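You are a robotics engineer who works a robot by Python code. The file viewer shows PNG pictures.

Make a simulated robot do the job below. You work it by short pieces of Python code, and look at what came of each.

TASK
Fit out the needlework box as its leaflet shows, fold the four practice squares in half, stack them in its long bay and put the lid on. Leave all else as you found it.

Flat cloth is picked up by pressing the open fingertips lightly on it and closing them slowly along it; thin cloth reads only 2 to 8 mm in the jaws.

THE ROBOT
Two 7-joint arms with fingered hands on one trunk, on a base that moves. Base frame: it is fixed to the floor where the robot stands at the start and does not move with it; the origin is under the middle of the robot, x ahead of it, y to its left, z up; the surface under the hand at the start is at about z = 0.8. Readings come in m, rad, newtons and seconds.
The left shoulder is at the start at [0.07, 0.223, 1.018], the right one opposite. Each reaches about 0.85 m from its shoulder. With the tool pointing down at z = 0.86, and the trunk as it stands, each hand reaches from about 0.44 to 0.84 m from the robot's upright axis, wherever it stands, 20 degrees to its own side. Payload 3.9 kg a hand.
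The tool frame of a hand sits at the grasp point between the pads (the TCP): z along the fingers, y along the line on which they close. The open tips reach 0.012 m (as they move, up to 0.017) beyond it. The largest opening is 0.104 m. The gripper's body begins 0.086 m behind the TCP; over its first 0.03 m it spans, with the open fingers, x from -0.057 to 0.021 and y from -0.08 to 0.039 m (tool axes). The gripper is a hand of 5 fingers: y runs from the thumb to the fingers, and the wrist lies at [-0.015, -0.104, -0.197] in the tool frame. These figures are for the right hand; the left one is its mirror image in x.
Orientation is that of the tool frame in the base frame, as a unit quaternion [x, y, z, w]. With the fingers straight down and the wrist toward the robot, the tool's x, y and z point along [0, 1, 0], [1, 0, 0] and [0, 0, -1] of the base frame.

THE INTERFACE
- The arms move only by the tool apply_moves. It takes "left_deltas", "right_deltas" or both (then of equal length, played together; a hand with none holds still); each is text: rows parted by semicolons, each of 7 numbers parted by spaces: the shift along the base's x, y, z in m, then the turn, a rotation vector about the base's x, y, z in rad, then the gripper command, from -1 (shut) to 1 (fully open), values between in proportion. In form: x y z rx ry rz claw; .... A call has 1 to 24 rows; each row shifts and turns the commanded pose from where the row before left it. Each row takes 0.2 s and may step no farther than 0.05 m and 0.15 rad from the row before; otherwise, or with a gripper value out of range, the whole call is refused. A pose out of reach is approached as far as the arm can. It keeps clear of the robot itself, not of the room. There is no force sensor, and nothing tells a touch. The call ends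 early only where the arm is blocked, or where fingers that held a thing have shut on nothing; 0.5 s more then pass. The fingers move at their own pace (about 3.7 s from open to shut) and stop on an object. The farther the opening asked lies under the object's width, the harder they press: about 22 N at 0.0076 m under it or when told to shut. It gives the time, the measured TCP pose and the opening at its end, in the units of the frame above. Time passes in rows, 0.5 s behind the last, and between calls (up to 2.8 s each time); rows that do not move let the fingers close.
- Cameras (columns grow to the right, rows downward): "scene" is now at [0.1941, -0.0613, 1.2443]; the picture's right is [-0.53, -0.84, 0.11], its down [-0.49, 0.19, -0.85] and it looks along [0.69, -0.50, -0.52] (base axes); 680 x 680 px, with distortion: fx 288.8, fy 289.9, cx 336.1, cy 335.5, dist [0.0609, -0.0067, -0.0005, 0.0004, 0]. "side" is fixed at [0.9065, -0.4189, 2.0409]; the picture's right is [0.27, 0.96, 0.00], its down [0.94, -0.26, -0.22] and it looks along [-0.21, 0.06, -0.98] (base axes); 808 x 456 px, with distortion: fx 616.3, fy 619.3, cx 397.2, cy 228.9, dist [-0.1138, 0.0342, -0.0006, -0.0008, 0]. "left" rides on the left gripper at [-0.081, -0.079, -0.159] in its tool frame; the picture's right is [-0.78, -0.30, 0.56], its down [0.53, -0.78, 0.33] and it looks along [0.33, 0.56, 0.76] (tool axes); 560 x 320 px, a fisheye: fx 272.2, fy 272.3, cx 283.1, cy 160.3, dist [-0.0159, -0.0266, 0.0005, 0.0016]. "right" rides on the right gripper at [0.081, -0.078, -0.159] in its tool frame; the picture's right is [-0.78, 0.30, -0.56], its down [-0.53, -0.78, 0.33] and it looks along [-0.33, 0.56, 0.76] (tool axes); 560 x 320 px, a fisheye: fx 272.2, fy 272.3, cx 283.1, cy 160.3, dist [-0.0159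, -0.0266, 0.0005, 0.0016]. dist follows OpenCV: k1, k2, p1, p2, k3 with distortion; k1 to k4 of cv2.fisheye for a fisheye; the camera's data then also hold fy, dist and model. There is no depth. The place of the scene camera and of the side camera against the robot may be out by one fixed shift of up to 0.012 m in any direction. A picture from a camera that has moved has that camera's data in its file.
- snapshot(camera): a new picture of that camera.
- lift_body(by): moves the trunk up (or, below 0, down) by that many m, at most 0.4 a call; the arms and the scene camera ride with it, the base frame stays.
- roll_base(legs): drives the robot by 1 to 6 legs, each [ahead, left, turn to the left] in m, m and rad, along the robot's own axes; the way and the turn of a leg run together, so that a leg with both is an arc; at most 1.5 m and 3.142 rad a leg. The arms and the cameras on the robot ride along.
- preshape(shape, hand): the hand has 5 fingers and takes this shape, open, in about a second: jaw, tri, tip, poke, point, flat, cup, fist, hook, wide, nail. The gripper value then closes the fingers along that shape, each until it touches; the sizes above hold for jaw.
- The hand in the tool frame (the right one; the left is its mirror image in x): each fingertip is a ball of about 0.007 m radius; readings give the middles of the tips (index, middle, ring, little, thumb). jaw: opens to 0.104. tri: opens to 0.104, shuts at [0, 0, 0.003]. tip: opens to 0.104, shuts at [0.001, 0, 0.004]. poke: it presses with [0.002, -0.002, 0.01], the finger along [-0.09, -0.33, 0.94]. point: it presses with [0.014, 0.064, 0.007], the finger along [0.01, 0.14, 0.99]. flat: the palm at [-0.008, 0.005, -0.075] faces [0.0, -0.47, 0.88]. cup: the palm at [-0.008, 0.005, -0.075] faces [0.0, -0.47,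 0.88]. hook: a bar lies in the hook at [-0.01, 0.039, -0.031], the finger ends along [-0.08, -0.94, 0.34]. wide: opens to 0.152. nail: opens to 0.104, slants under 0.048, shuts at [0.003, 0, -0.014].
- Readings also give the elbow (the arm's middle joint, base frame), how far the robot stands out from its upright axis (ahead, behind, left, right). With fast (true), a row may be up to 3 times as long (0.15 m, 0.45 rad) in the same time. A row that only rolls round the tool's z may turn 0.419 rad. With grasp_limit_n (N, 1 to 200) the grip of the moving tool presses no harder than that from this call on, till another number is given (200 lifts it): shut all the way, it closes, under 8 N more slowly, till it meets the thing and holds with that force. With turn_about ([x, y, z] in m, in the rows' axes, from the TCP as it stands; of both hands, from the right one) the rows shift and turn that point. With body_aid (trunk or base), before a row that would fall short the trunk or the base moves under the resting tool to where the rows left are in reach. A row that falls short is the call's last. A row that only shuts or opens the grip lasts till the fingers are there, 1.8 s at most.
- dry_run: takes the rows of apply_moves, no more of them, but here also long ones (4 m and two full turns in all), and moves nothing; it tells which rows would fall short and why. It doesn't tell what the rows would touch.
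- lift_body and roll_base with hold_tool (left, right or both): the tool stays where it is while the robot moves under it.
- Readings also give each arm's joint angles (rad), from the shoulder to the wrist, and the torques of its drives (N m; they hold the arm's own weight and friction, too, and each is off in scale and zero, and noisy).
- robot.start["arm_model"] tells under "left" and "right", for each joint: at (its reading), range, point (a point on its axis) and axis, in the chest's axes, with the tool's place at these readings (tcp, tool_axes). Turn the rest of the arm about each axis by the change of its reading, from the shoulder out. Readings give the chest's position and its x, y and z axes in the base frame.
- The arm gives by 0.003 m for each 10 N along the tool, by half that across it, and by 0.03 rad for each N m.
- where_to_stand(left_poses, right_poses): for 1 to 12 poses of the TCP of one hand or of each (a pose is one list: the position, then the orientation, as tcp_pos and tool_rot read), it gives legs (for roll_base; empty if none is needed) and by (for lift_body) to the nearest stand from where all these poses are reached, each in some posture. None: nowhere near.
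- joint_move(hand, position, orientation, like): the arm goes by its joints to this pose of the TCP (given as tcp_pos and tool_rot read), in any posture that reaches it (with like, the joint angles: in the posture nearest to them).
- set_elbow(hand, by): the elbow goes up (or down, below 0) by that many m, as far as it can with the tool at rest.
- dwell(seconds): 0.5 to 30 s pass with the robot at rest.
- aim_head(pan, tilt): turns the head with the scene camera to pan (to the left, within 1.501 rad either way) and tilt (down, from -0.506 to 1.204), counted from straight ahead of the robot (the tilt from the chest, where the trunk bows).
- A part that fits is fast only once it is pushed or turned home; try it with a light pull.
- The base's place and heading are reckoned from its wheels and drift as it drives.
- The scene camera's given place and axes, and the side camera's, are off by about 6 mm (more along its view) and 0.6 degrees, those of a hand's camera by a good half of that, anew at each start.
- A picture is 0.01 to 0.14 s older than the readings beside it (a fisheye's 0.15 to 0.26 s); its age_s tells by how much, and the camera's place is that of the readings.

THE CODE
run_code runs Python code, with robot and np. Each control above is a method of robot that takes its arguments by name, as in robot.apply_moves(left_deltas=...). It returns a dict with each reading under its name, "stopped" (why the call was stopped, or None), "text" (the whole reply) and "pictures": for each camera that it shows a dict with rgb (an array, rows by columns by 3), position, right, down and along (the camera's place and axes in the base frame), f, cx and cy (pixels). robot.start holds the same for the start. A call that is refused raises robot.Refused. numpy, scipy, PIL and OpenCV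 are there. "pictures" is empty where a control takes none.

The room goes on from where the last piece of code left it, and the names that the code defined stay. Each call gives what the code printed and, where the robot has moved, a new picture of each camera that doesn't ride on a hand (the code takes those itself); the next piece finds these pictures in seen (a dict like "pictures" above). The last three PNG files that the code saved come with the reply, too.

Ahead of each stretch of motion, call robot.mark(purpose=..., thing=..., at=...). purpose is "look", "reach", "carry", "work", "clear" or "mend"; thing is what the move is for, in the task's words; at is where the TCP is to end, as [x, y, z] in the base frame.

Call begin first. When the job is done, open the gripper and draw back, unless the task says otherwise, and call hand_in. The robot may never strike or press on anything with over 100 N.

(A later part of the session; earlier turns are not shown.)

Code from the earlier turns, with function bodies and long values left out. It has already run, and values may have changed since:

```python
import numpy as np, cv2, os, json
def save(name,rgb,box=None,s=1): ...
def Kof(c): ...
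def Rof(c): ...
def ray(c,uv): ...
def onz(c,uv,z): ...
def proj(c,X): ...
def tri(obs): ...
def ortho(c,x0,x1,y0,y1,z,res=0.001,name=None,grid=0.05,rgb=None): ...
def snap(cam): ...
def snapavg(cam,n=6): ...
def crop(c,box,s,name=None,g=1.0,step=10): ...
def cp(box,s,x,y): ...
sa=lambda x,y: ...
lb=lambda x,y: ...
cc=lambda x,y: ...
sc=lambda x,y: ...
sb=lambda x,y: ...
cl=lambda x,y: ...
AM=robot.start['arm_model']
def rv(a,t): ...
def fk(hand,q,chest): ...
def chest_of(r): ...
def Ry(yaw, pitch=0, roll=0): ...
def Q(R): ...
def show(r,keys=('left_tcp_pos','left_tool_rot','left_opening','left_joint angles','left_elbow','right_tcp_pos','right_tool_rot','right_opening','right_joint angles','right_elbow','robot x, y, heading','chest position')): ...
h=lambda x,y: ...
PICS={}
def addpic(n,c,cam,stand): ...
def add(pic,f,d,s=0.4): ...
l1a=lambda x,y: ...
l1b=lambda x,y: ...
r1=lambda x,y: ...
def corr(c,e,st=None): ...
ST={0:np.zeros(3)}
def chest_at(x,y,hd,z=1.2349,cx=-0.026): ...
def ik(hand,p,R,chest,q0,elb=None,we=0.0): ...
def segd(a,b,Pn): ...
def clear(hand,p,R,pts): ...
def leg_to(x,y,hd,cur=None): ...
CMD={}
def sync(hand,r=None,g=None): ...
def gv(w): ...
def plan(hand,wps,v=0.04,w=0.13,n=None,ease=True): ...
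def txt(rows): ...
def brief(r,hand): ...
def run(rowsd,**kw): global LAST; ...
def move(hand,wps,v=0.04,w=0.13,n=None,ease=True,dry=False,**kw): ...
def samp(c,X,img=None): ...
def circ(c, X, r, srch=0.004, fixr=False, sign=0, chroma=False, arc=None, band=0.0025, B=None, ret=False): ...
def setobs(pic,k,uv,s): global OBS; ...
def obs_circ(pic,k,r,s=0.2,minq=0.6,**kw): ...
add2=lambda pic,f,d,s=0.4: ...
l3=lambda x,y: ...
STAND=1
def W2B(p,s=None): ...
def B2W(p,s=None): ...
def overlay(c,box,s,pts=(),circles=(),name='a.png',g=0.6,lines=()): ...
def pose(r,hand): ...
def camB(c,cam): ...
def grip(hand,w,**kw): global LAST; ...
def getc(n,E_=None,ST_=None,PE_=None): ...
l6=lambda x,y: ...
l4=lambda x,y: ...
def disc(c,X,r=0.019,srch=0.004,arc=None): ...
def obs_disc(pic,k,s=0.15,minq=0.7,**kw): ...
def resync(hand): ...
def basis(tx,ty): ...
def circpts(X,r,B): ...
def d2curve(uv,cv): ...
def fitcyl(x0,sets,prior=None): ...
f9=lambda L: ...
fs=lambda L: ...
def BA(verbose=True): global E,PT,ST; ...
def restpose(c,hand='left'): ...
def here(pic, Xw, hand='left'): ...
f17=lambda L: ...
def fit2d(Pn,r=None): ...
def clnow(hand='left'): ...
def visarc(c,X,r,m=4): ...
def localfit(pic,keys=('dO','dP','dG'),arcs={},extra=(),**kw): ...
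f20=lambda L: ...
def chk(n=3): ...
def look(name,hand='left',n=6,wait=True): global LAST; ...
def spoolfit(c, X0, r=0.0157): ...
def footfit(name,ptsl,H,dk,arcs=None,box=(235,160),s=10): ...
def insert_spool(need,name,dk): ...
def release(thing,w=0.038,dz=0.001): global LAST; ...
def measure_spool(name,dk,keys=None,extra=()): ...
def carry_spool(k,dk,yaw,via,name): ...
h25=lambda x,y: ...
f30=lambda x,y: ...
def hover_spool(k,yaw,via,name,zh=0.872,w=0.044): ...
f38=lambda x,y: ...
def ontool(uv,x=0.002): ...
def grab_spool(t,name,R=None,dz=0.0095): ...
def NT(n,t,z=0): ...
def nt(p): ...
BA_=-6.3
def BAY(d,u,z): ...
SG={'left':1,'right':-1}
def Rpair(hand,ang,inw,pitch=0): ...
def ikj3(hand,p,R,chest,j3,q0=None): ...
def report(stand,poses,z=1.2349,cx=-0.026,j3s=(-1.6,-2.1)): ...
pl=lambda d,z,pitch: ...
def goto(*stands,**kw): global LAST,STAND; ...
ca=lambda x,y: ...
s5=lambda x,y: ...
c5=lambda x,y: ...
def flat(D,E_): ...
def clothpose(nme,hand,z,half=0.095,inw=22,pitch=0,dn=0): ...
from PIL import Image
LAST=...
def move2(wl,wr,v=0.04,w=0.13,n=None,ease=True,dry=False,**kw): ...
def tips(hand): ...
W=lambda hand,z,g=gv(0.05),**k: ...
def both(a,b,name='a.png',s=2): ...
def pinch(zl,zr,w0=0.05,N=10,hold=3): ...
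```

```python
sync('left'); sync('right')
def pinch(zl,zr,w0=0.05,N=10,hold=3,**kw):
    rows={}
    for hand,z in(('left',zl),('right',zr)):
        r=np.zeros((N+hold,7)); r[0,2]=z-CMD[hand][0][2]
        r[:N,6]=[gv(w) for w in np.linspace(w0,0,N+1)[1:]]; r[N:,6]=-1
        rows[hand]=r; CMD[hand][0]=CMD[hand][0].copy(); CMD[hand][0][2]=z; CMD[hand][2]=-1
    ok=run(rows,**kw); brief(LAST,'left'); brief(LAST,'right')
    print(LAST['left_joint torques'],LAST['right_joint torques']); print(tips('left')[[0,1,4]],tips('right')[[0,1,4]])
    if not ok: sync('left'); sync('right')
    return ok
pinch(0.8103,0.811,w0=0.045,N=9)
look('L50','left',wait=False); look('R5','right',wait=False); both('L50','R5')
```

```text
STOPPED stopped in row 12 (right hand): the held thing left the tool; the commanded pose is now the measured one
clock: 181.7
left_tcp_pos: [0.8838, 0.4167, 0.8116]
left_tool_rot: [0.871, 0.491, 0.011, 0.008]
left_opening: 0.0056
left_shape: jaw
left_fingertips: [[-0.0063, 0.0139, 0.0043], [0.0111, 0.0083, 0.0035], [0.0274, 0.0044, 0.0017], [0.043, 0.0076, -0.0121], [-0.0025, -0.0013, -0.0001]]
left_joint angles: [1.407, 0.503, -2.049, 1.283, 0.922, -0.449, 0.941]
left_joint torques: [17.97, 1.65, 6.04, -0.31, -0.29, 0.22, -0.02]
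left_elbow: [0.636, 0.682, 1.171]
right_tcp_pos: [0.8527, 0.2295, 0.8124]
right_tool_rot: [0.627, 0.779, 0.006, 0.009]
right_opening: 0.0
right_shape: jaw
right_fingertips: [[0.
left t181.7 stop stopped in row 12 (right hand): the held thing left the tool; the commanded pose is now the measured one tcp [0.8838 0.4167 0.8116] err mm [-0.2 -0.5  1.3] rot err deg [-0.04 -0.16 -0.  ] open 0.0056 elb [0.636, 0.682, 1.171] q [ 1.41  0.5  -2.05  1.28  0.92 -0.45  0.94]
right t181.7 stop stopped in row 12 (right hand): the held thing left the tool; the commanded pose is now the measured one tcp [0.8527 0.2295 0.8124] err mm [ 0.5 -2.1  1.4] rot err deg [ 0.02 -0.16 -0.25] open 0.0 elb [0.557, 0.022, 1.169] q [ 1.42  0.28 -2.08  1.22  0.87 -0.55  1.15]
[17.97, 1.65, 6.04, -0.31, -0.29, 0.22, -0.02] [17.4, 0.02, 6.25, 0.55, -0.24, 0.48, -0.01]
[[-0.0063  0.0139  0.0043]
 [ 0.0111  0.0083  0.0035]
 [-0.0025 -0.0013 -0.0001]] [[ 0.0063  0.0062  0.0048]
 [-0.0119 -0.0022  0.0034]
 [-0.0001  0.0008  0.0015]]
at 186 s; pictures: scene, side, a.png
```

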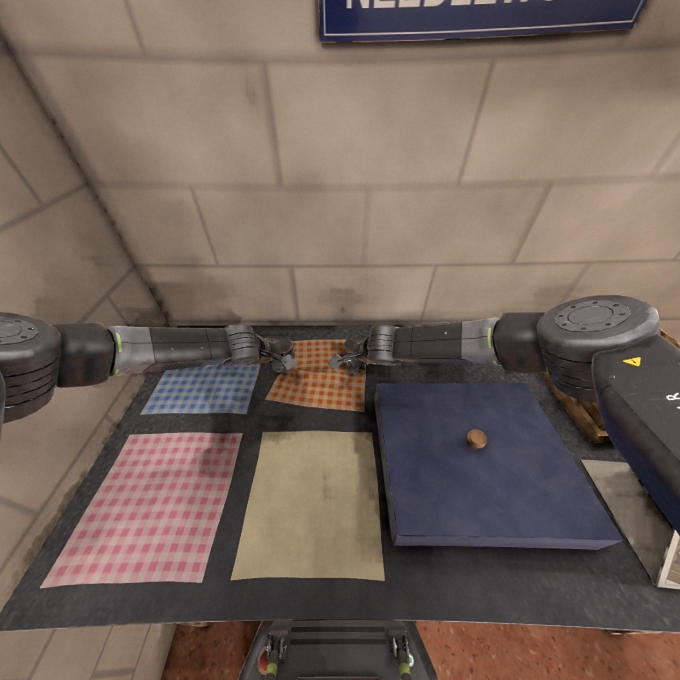

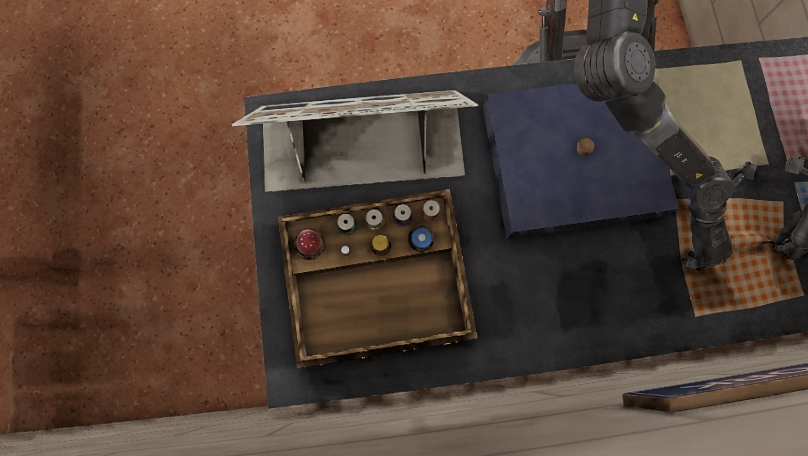

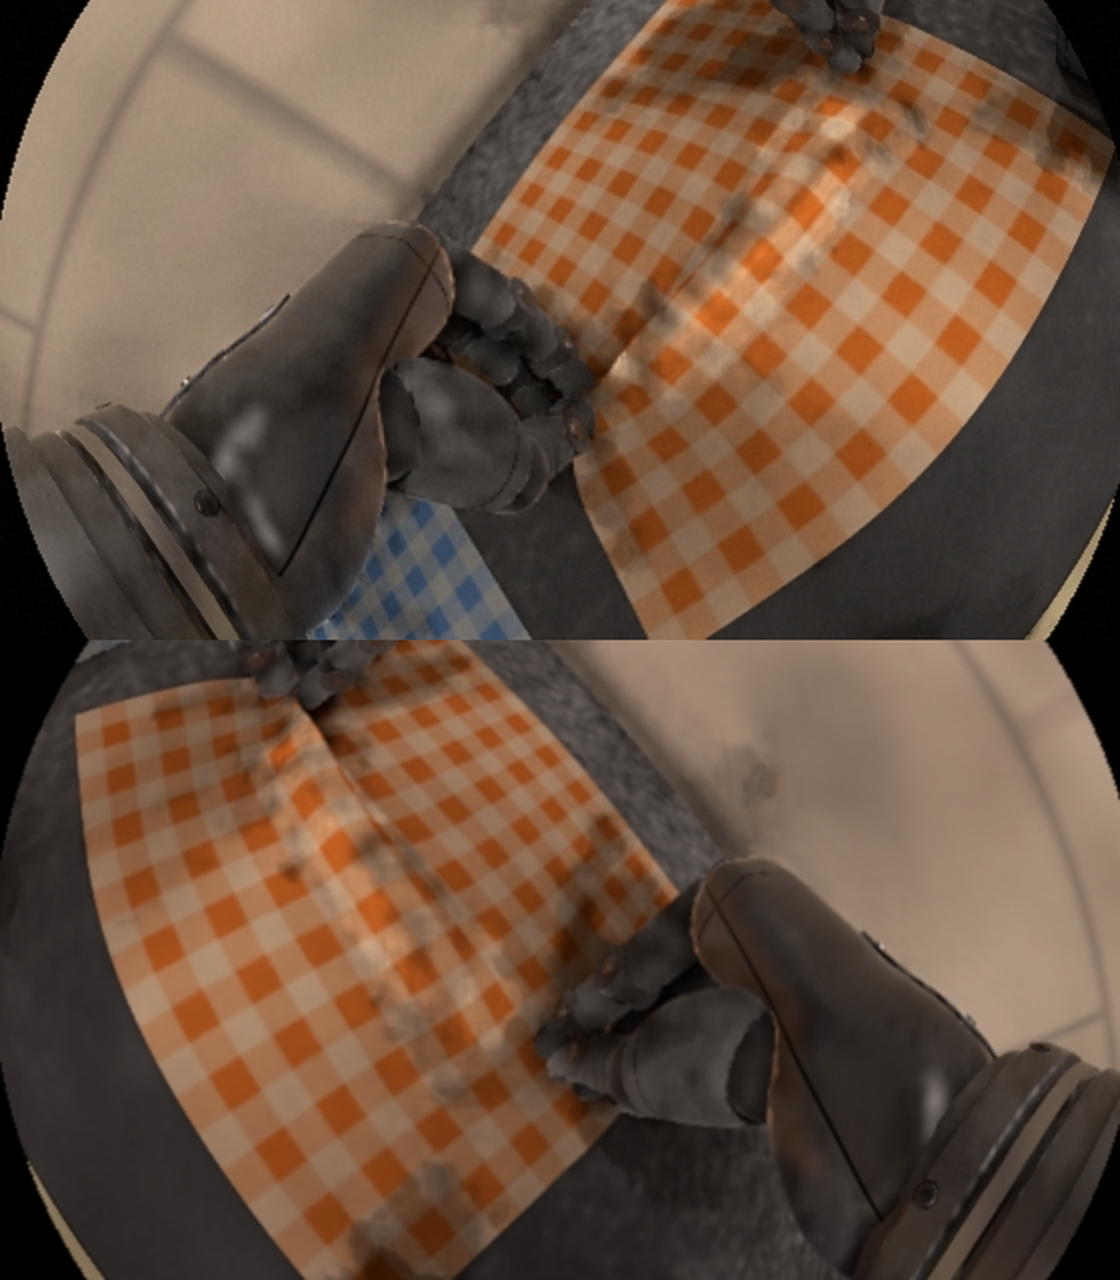

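```python
addpic('S6',snapavg('side',6),'side',STAND); addpic('C6',snapavg('scene',6),'scene',STAND)
ims=[ortho(getc(n),0.68,1.05,0.14,0.52,0.804,res=0.0006) for n in ['S6','L50','R5','C6']]
Image.fromarray(np.vstack([np.hstack(ims[:2]),np.hstack(ims[2:])])).save('a.png')
save('b.png',PICS['L50']['c']['rgb'],(340,0,520,100),7)
```

```text
at 191 s; pictures: a.png, b.png
```

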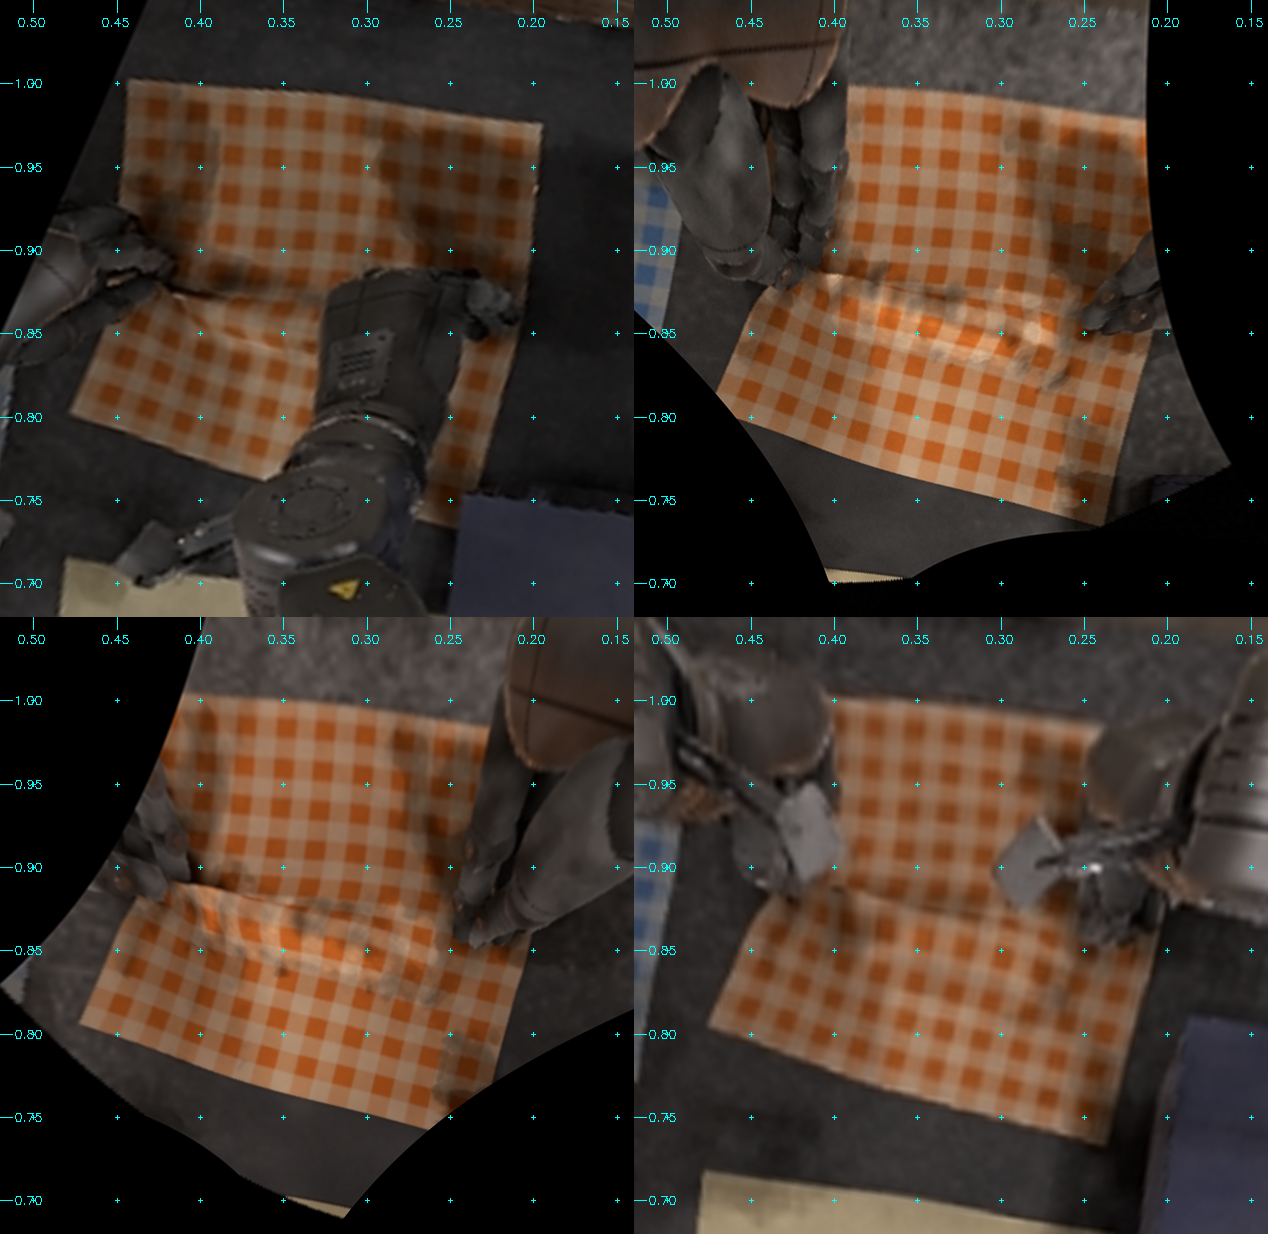

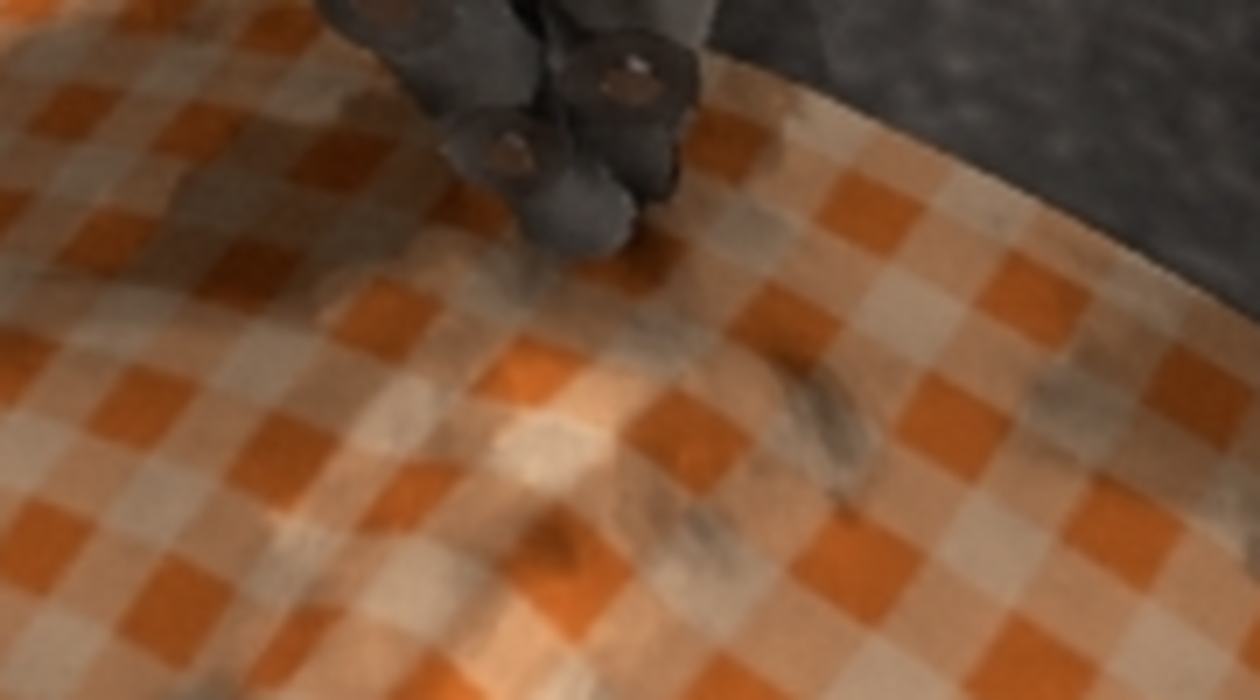

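```python
a=ortho(getc('L48'),0.70,1.03,0.17,0.50,0.804,res=0.0005)
Image.fromarray(a).save('a.png')
save('b.png',PICS['R5']['c']['rgb'],(20,0,260,150),5.5)
save('c.png',PICS['L50']['c']['rgb'],(220,60,480,320),4.5)
```

```text
at 191 s; pictures: a.png, b.png, c.png
```

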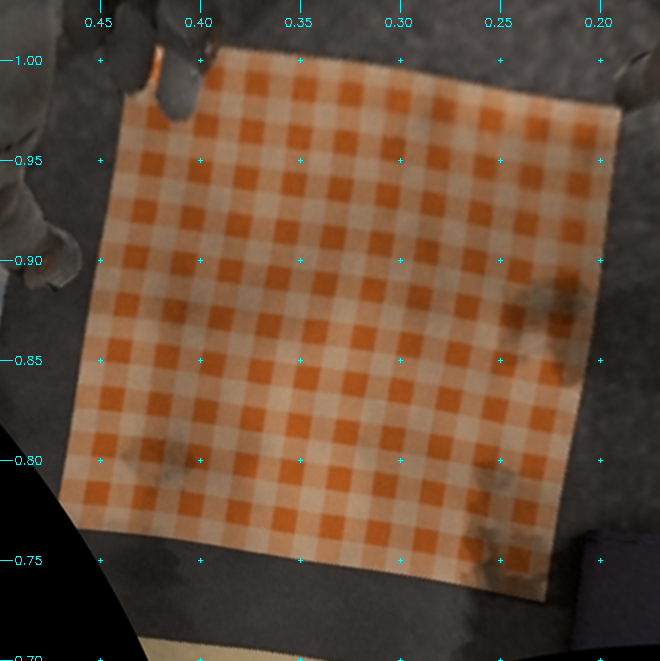

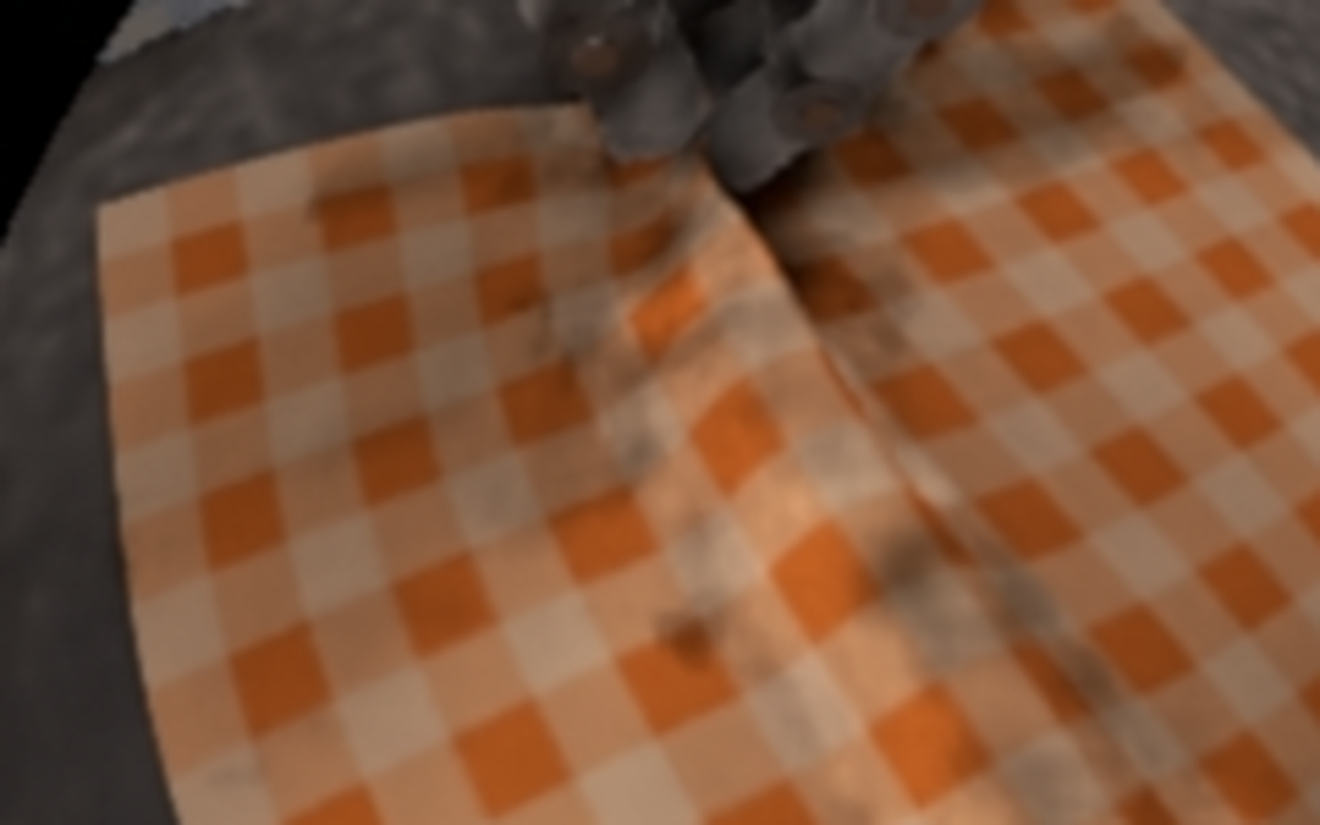

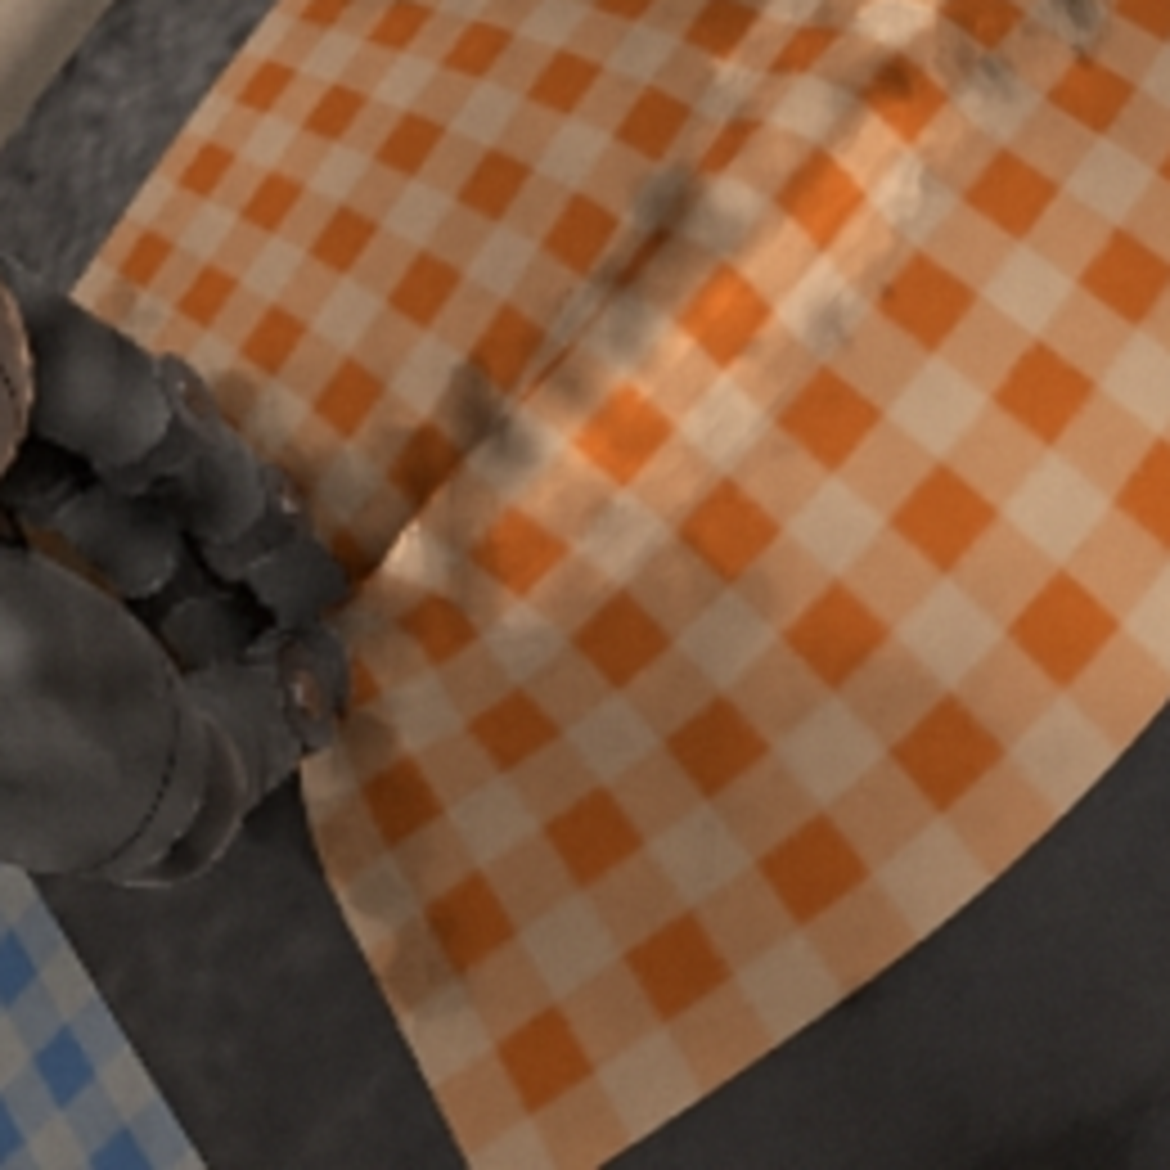

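```python
print(np.round(AM['right']['range'],2))
def baypose(hand,d,z,half=0.095,inw=22,pitch=0,u0=None):
    a=np.radians(BA_) if abs(BA_)>1 else BA_
    n_=np.array([np.cos(a),np.sin(a),0]); t_=np.array([-n_[1],n_[0],0])
    p=np.array(BAY(d,0 if u0 is None else u0,z),float)+SG[hand]*half*t_
    return p,Rpair(hand,np.degrees(a),inw,pitch)
print(BA_,BAY(0.08,0,0.813),nt(BAY(0.08,0,0.813)))
for inw in (22,8,0):
    print('inw',inw)
    report((0.235,-0.21,-9),[('hi',lambda h_:baypose(h_,0.18,0.95,inw=inw,pitch=10)),('lo',lambda h_:baypose(h_,0.04,0.826,inw=inw,pitch=10))],j3s=(-2.1,))
    p,R=clothpose('orange','right',0.812,inw=inw); print(np.round(ikj3('right',p,R,chest_of(LAST),-2.08)[0],2))
```

```text
[[-1.15  2.97]
 [-0.4   2.57]
 [-2.57  2.57]
 [ 0.03  2.51]
 [-2.86  2.86]
 [-2.01  2.01]
 [-3.    3.  ]]
-6.3 [ 0.774  -0.4163  0.813 ] [ 0.8265 -0.2987  0.813 ]
inw 22
stand (0.235, -0.21, -9) 1.2349
  hi l e0.000 d0.579 elb[0.58 0.03 1.24] j[ 1.6  0.1 -2.1  0.9  1.2 -0.5  0.9] min0.132
  hi r e0.000 d0.571 elb[ 0.55 -0.56  1.24] j[ 1.6  0.4 -2.1  1.   1.7 -0.4  0.2] min0.114
  lo l e0.000 d0.495 elb[0.57 0.08 1.17] j[ 1.4  0.3 -2.1  1.5  0.4 -0.8  1.6] min0.030
  lo r e0.000 d0.480 elb[ 0.5  -0.63  1.18] j[ 1.4  0.7 -2.1  1.5  0.4 -0.4  1.4] min0.022
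[ 1.42  0.28 -2.08  1.21  0.94 -0.54  1.09]
inw 8
stand (0.235, -0.21, -9) 1.2349
  hi l e0.000 d0.578 elb[0.58 0.02 1.24] j[ 1.6  0.1 -2.1  1.   1.1 -0.7  1.2] min0.125
  hi r e0.000 d0.561 elb[ 0.55 -0.56  1.24] j[ 1.6  0.4 -2.1  1.1  1.2 -0.5  0.9] min0.116
  lo l e0.000 d0.497 elb[0.57 0.06 1.17] j[ 1.4  0.2 -2.1  1.5  0.5 -1.   1.8] min0.020
  lo r e0.000 d0.471 elb[ 0.51 -0.62  1.18] j[ 1.4  0.7 -2.1  1.6  0.3 -0.7  1.6] min0.014
[ 1.42  0.24 -2.08  1.22  0.83 -0.72  1.41]
inw 0
stand (0.235, -0.21, -9) 1.2349
  hi l e0.000 d0.581 elb[0.58 0.   1.23] j[ 1.6  0.  -2.1  0.9  1.  -0.8  1.4] min0.121
  hi r e0.000 d0.558 elb[ 0.55 -0.55  1.24] j[ 1.6  0.4 -2.1  1.1  1.1 -0.6  1.1] min0.116
  lo l e0.000 d0.501 elb[0.57 0.05 1.17] j[ 1.4  0.2 -2.1  1.4  0.5 -1.1  1.9] min0.017
  lo r e0.000 d0.468 elb[ 0.51 -0.62  1.18] j[ 1.4  0.6 -2.1  1.6  0.3 -0.8  1.7] min0.012
[ 1.42  0.21 -2.08  1.21  0.82 -0.82  1.55]
at 191 s; pictures: none, as the robot has not moved
```

```python
robot.mark(purpose='mend',thing='orange practice square',at=[0.859,0.237,0.81])
sync('left'); sync('right'); CMD['left'][2]=-1; CMD['right'][2]=-1
pr=W2B([0.8612,0.2440,0.81]); Rr=Rpair('right',-10-np.degrees(ST[STAND][2]),5,2.0)
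up=CMD['right'][0]+[0,0,0.008]
rows,end=plan('right',[(up,None,-1),(pr+[0,0,0.013],Rr,gv(0.06))],n=5)
rows[1:,6]=gv(0.06)
rows=np.vstack([rows,np.tile([0,0,0,0,0,0,gv(0.06)],(6,1))]); 
rows=np.vstack([rows,[[0,0,-0.006,0,0,0,gv(0.06)],[0,0,-0.004,0,0,0,gv(0.06)],[0,0,-0.003,0,0,0,gv(0.06)]]])
ok=run({'right':rows}); CMD['right']=[pr.copy(),Rr,gv(0.06)]; brief(LAST,'right'); brief(LAST,'left'); print(tips('right'),LAST['right_joint torques'])
look('L51','left',wait=False,n=2); look('R6','right',wait=False,n=2); both('L51','R6')
```

```text
right t194.6 stop None tcp [0.8598 0.2371 0.8129] err mm [0.7 0.6 2.9] rot err deg [0.03 0.12 0.2 ] open 0.0604 elb [0.563, 0.044, 1.155] q [ 1.37  0.22 -2.    1.19  0.74 -0.8   1.47]
left t194.6 stop None tcp [0.8836 0.417  0.8116] err mm [-0.2  0.3  0. ] rot err deg [-0.1  -0.06 -0.  ] open 0.0056 elb [0.636, 0.682, 1.17] q [ 1.41  0.5  -2.05  1.28  0.92 -0.45  0.94]
[[ 0.005   0.0367  0.0039]
 [-0.0111  0.0368  0.0034]
 [-0.0281  0.0374 -0.0006]
 [-0.043   0.0383 -0.0116]
 [-0.001  -0.0378  0.0024]] [15.41, -0.22, 5.06, -0.07, -0.41, 0.05, -0.13]
at 195 s; pictures: scene, side, a.png
```

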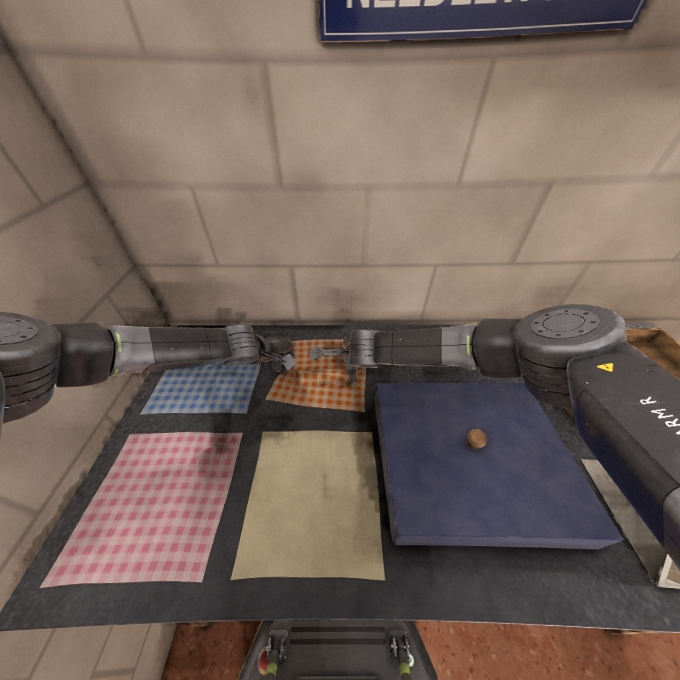

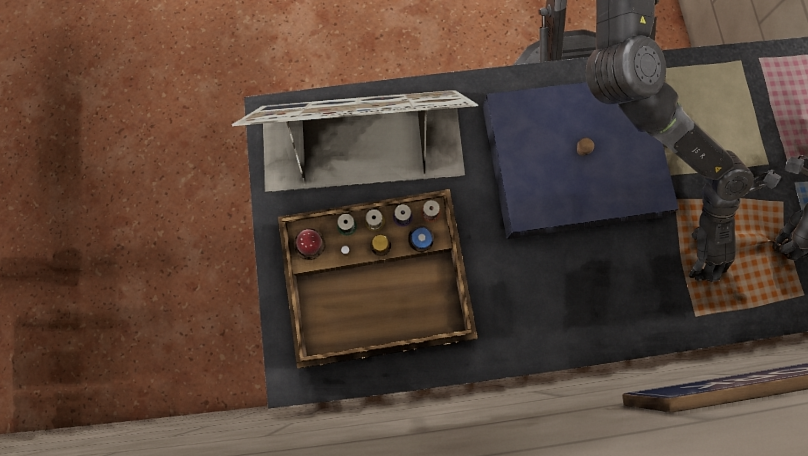

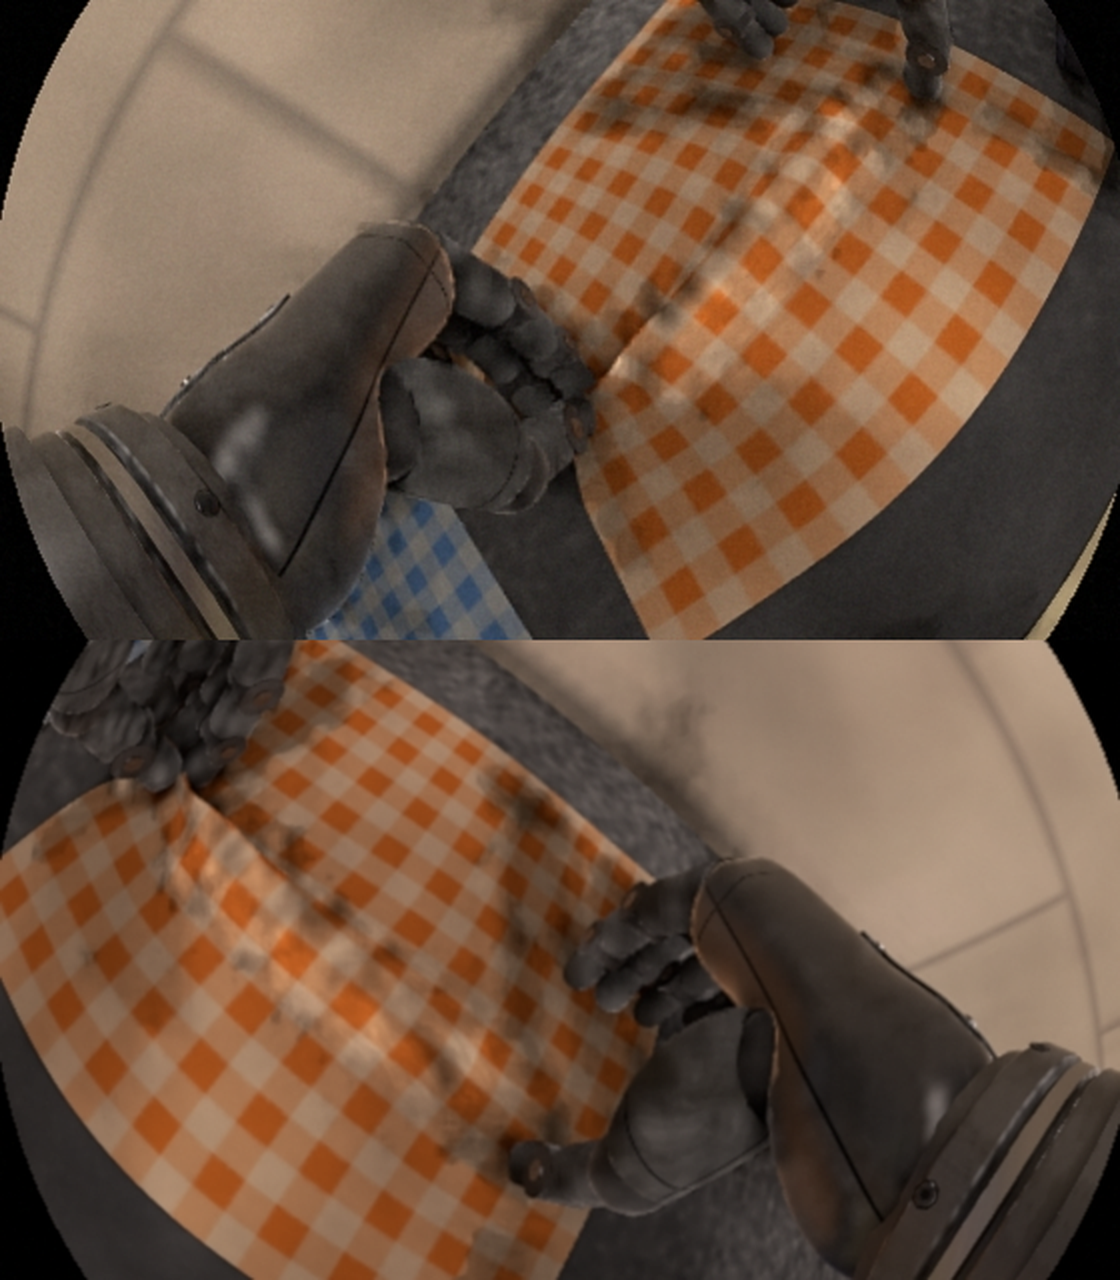

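```python
def closeto(hands,w0,w1,step=0.005,hold=0):
    N=int(round(abs(w0-w1)/step)); r=np.zeros((N+hold,7)); r[:N,6]=[gv(w) for w in np.linspace(w0,w1,N+1)[1:]]; r[N:,6]=gv(w1)
    ok=run({h_:r for h_ in hands})
    for h_ in hands:
        CMD[h_][2]=gv(w1); brief(LAST,h_); print('   ',tips(h_)[[0,1,4]].tolist())
    if not ok:
        for h_ in hands: sync(h_)
    return ok
closeto(['right'],0.06,0.035)
look('L51','left',wait=False,n=2); look('R6','right',wait=False,n=2); both('L51','R6')
```

```text
right t197.7 stop None tcp [0.8617 0.237  0.8132] err mm [2.6 0.5 3.2] rot err deg [ 0.01 -0.21  0.2 ] open 0.0324 elb [0.563, 0.045, 1.155] q [ 1.37  0.22 -2.    1.19  0.74 -0.8   1.47]
    [[0.0054, 0.0236, 0.0044], [-0.0114, 0.025, 0.0034], [0.0001, -0.0229, 0.0034]]
at 198 s; pictures: scene, side, a.png
```

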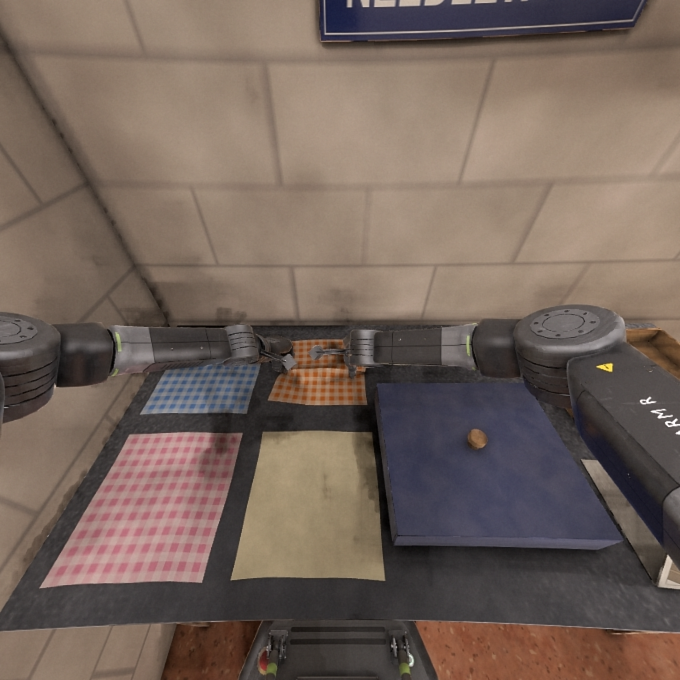

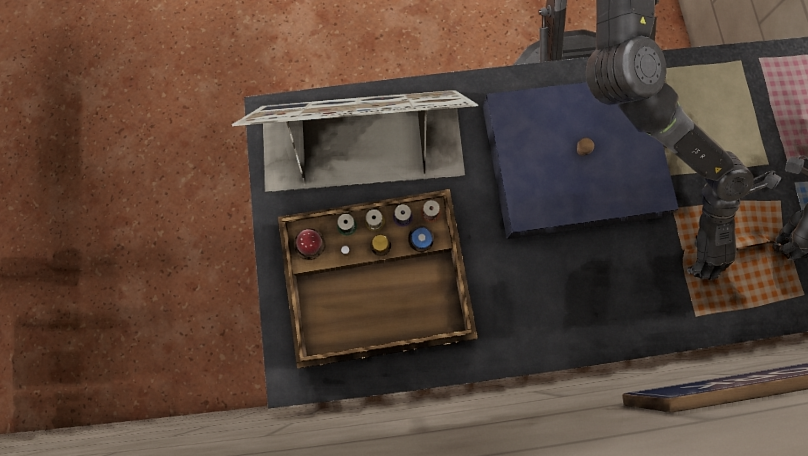

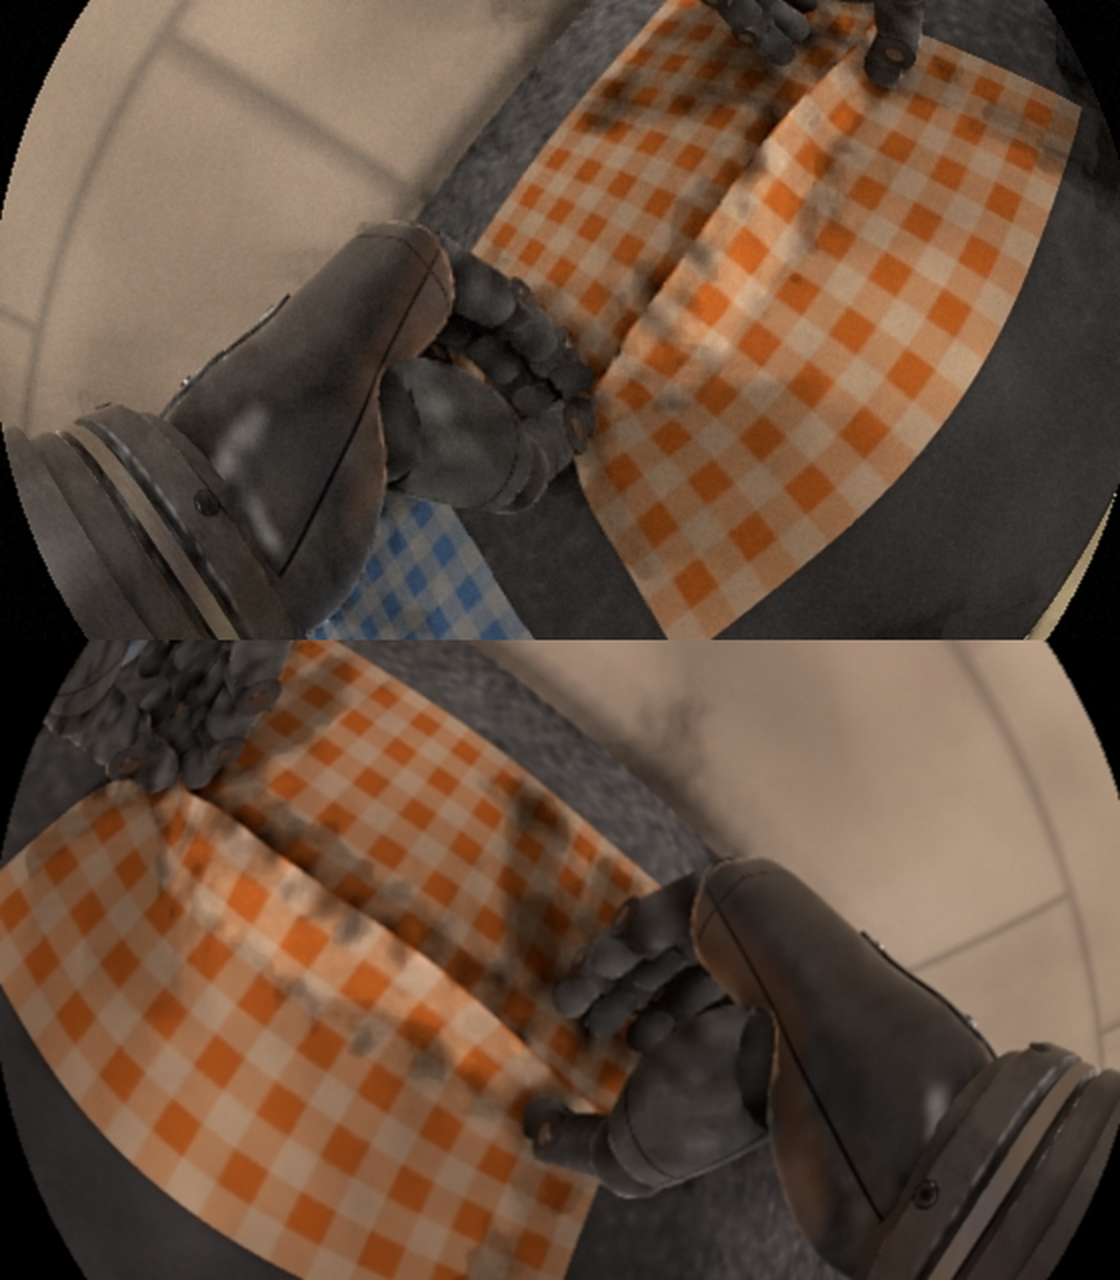

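```python
Rr=Rpair('right',-10-np.degrees(ST[STAND][2]),5,-0.6)
move('right',[(None,Rr,None)],n=1); print(tips('right')[[0,1,4]],LAST['right_joint torques'])
closeto(['right'],0.035,0.018,step=0.0043); print(LAST['right_joint torques'])
look('L52','left',wait=False,n=2); look('R7','right',wait=False,n=2); both('L52','R7')
```

```text
right t198.4 stop None tcp [0.8609 0.2368 0.8125] err mm [1.8 0.3 2.5] rot err deg [-0.1  -0.43  0.13] open 0.0368 elb [0.564, 0.048, 1.156] q [ 1.38  0.21 -2.    1.16  0.82 -0.79  1.4 ]
[[ 0.0057  0.0248  0.0037]
 [-0.0114  0.025   0.0034]
 [-0.0006 -0.031   0.0039]] [15.19, -0.31, 4.58, 1.17, 0.0, 0.06, -0.11]
right t200.2 stop None tcp [0.8594 0.2374 0.8117] err mm [0.3 0.9 1.7] rot err deg [-0.1  -0.43  0.2 ] open 0.0172 elb [0.564, 0.047, 1.156] q [ 1.37  0.21 -2.    1.16  0.82 -0.8   1.4 ]
    [[0.0057, 0.0133, 0.003], [-0.0114, 0.0164, 0.0038], [0.0004, -0.0137, 0.0022]]
[16.08, 0.1, 4.94, 0.46, -0.04, 0.04, -0.14]
at 200 s; pictures: scene, side, a.png
```

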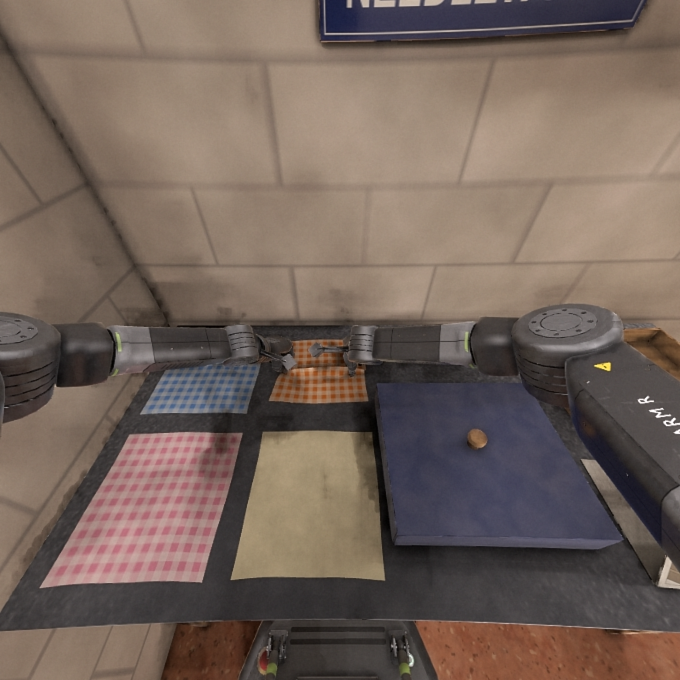

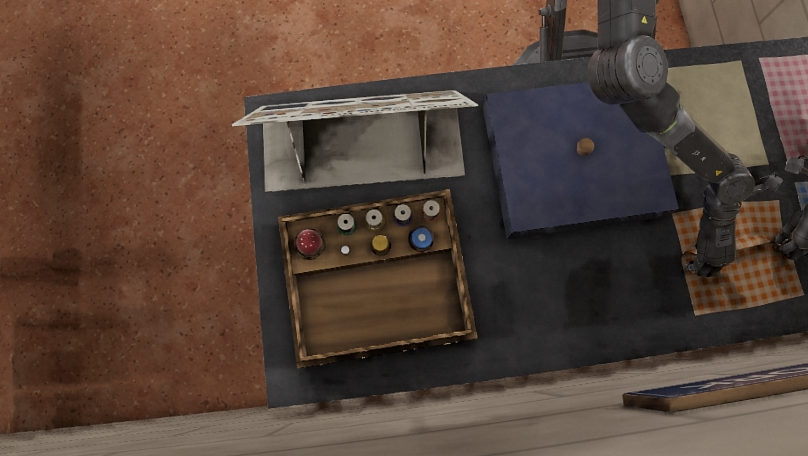

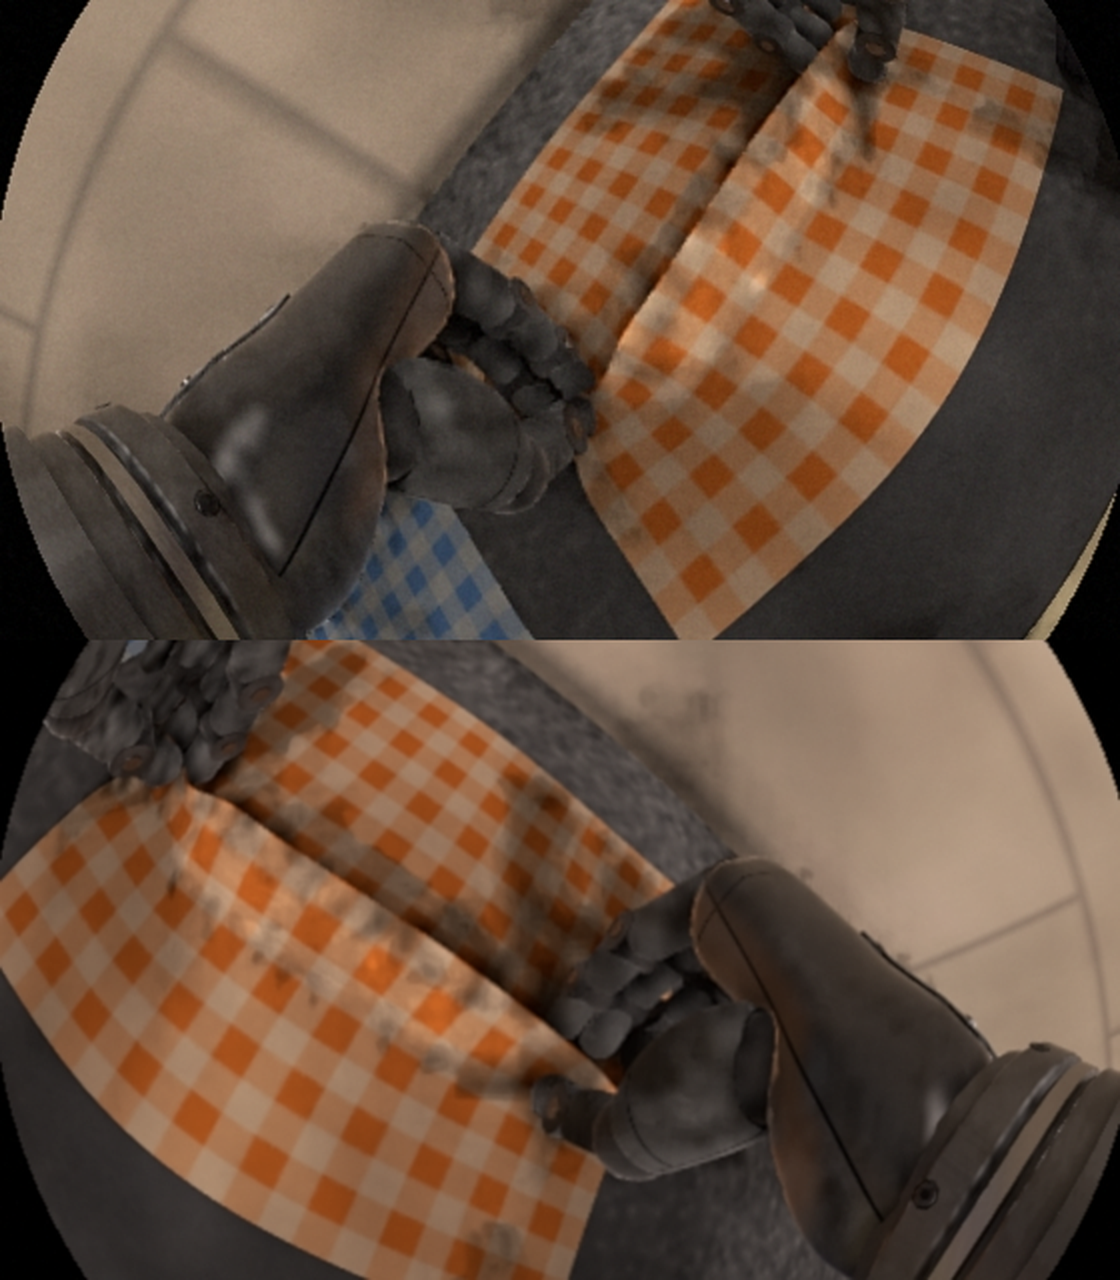

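```python
look('L52','left',wait=False,n=8); look('R7','right',wait=False,n=8); addpic('S7',snapavg('side',8),'side',STAND)
save('a.png',PICS['R7']['c']['rgb'],(60,40,330,270),5)
save('b.png',PICS['L52']['c']['rgb'],(280,0,500,220),5.5)
save('c.png',PICS['S7']['c']['rgb'],(660,185,808,325),8)
```

```text
at 200 s; pictures: a.png, b.png, c.png
```

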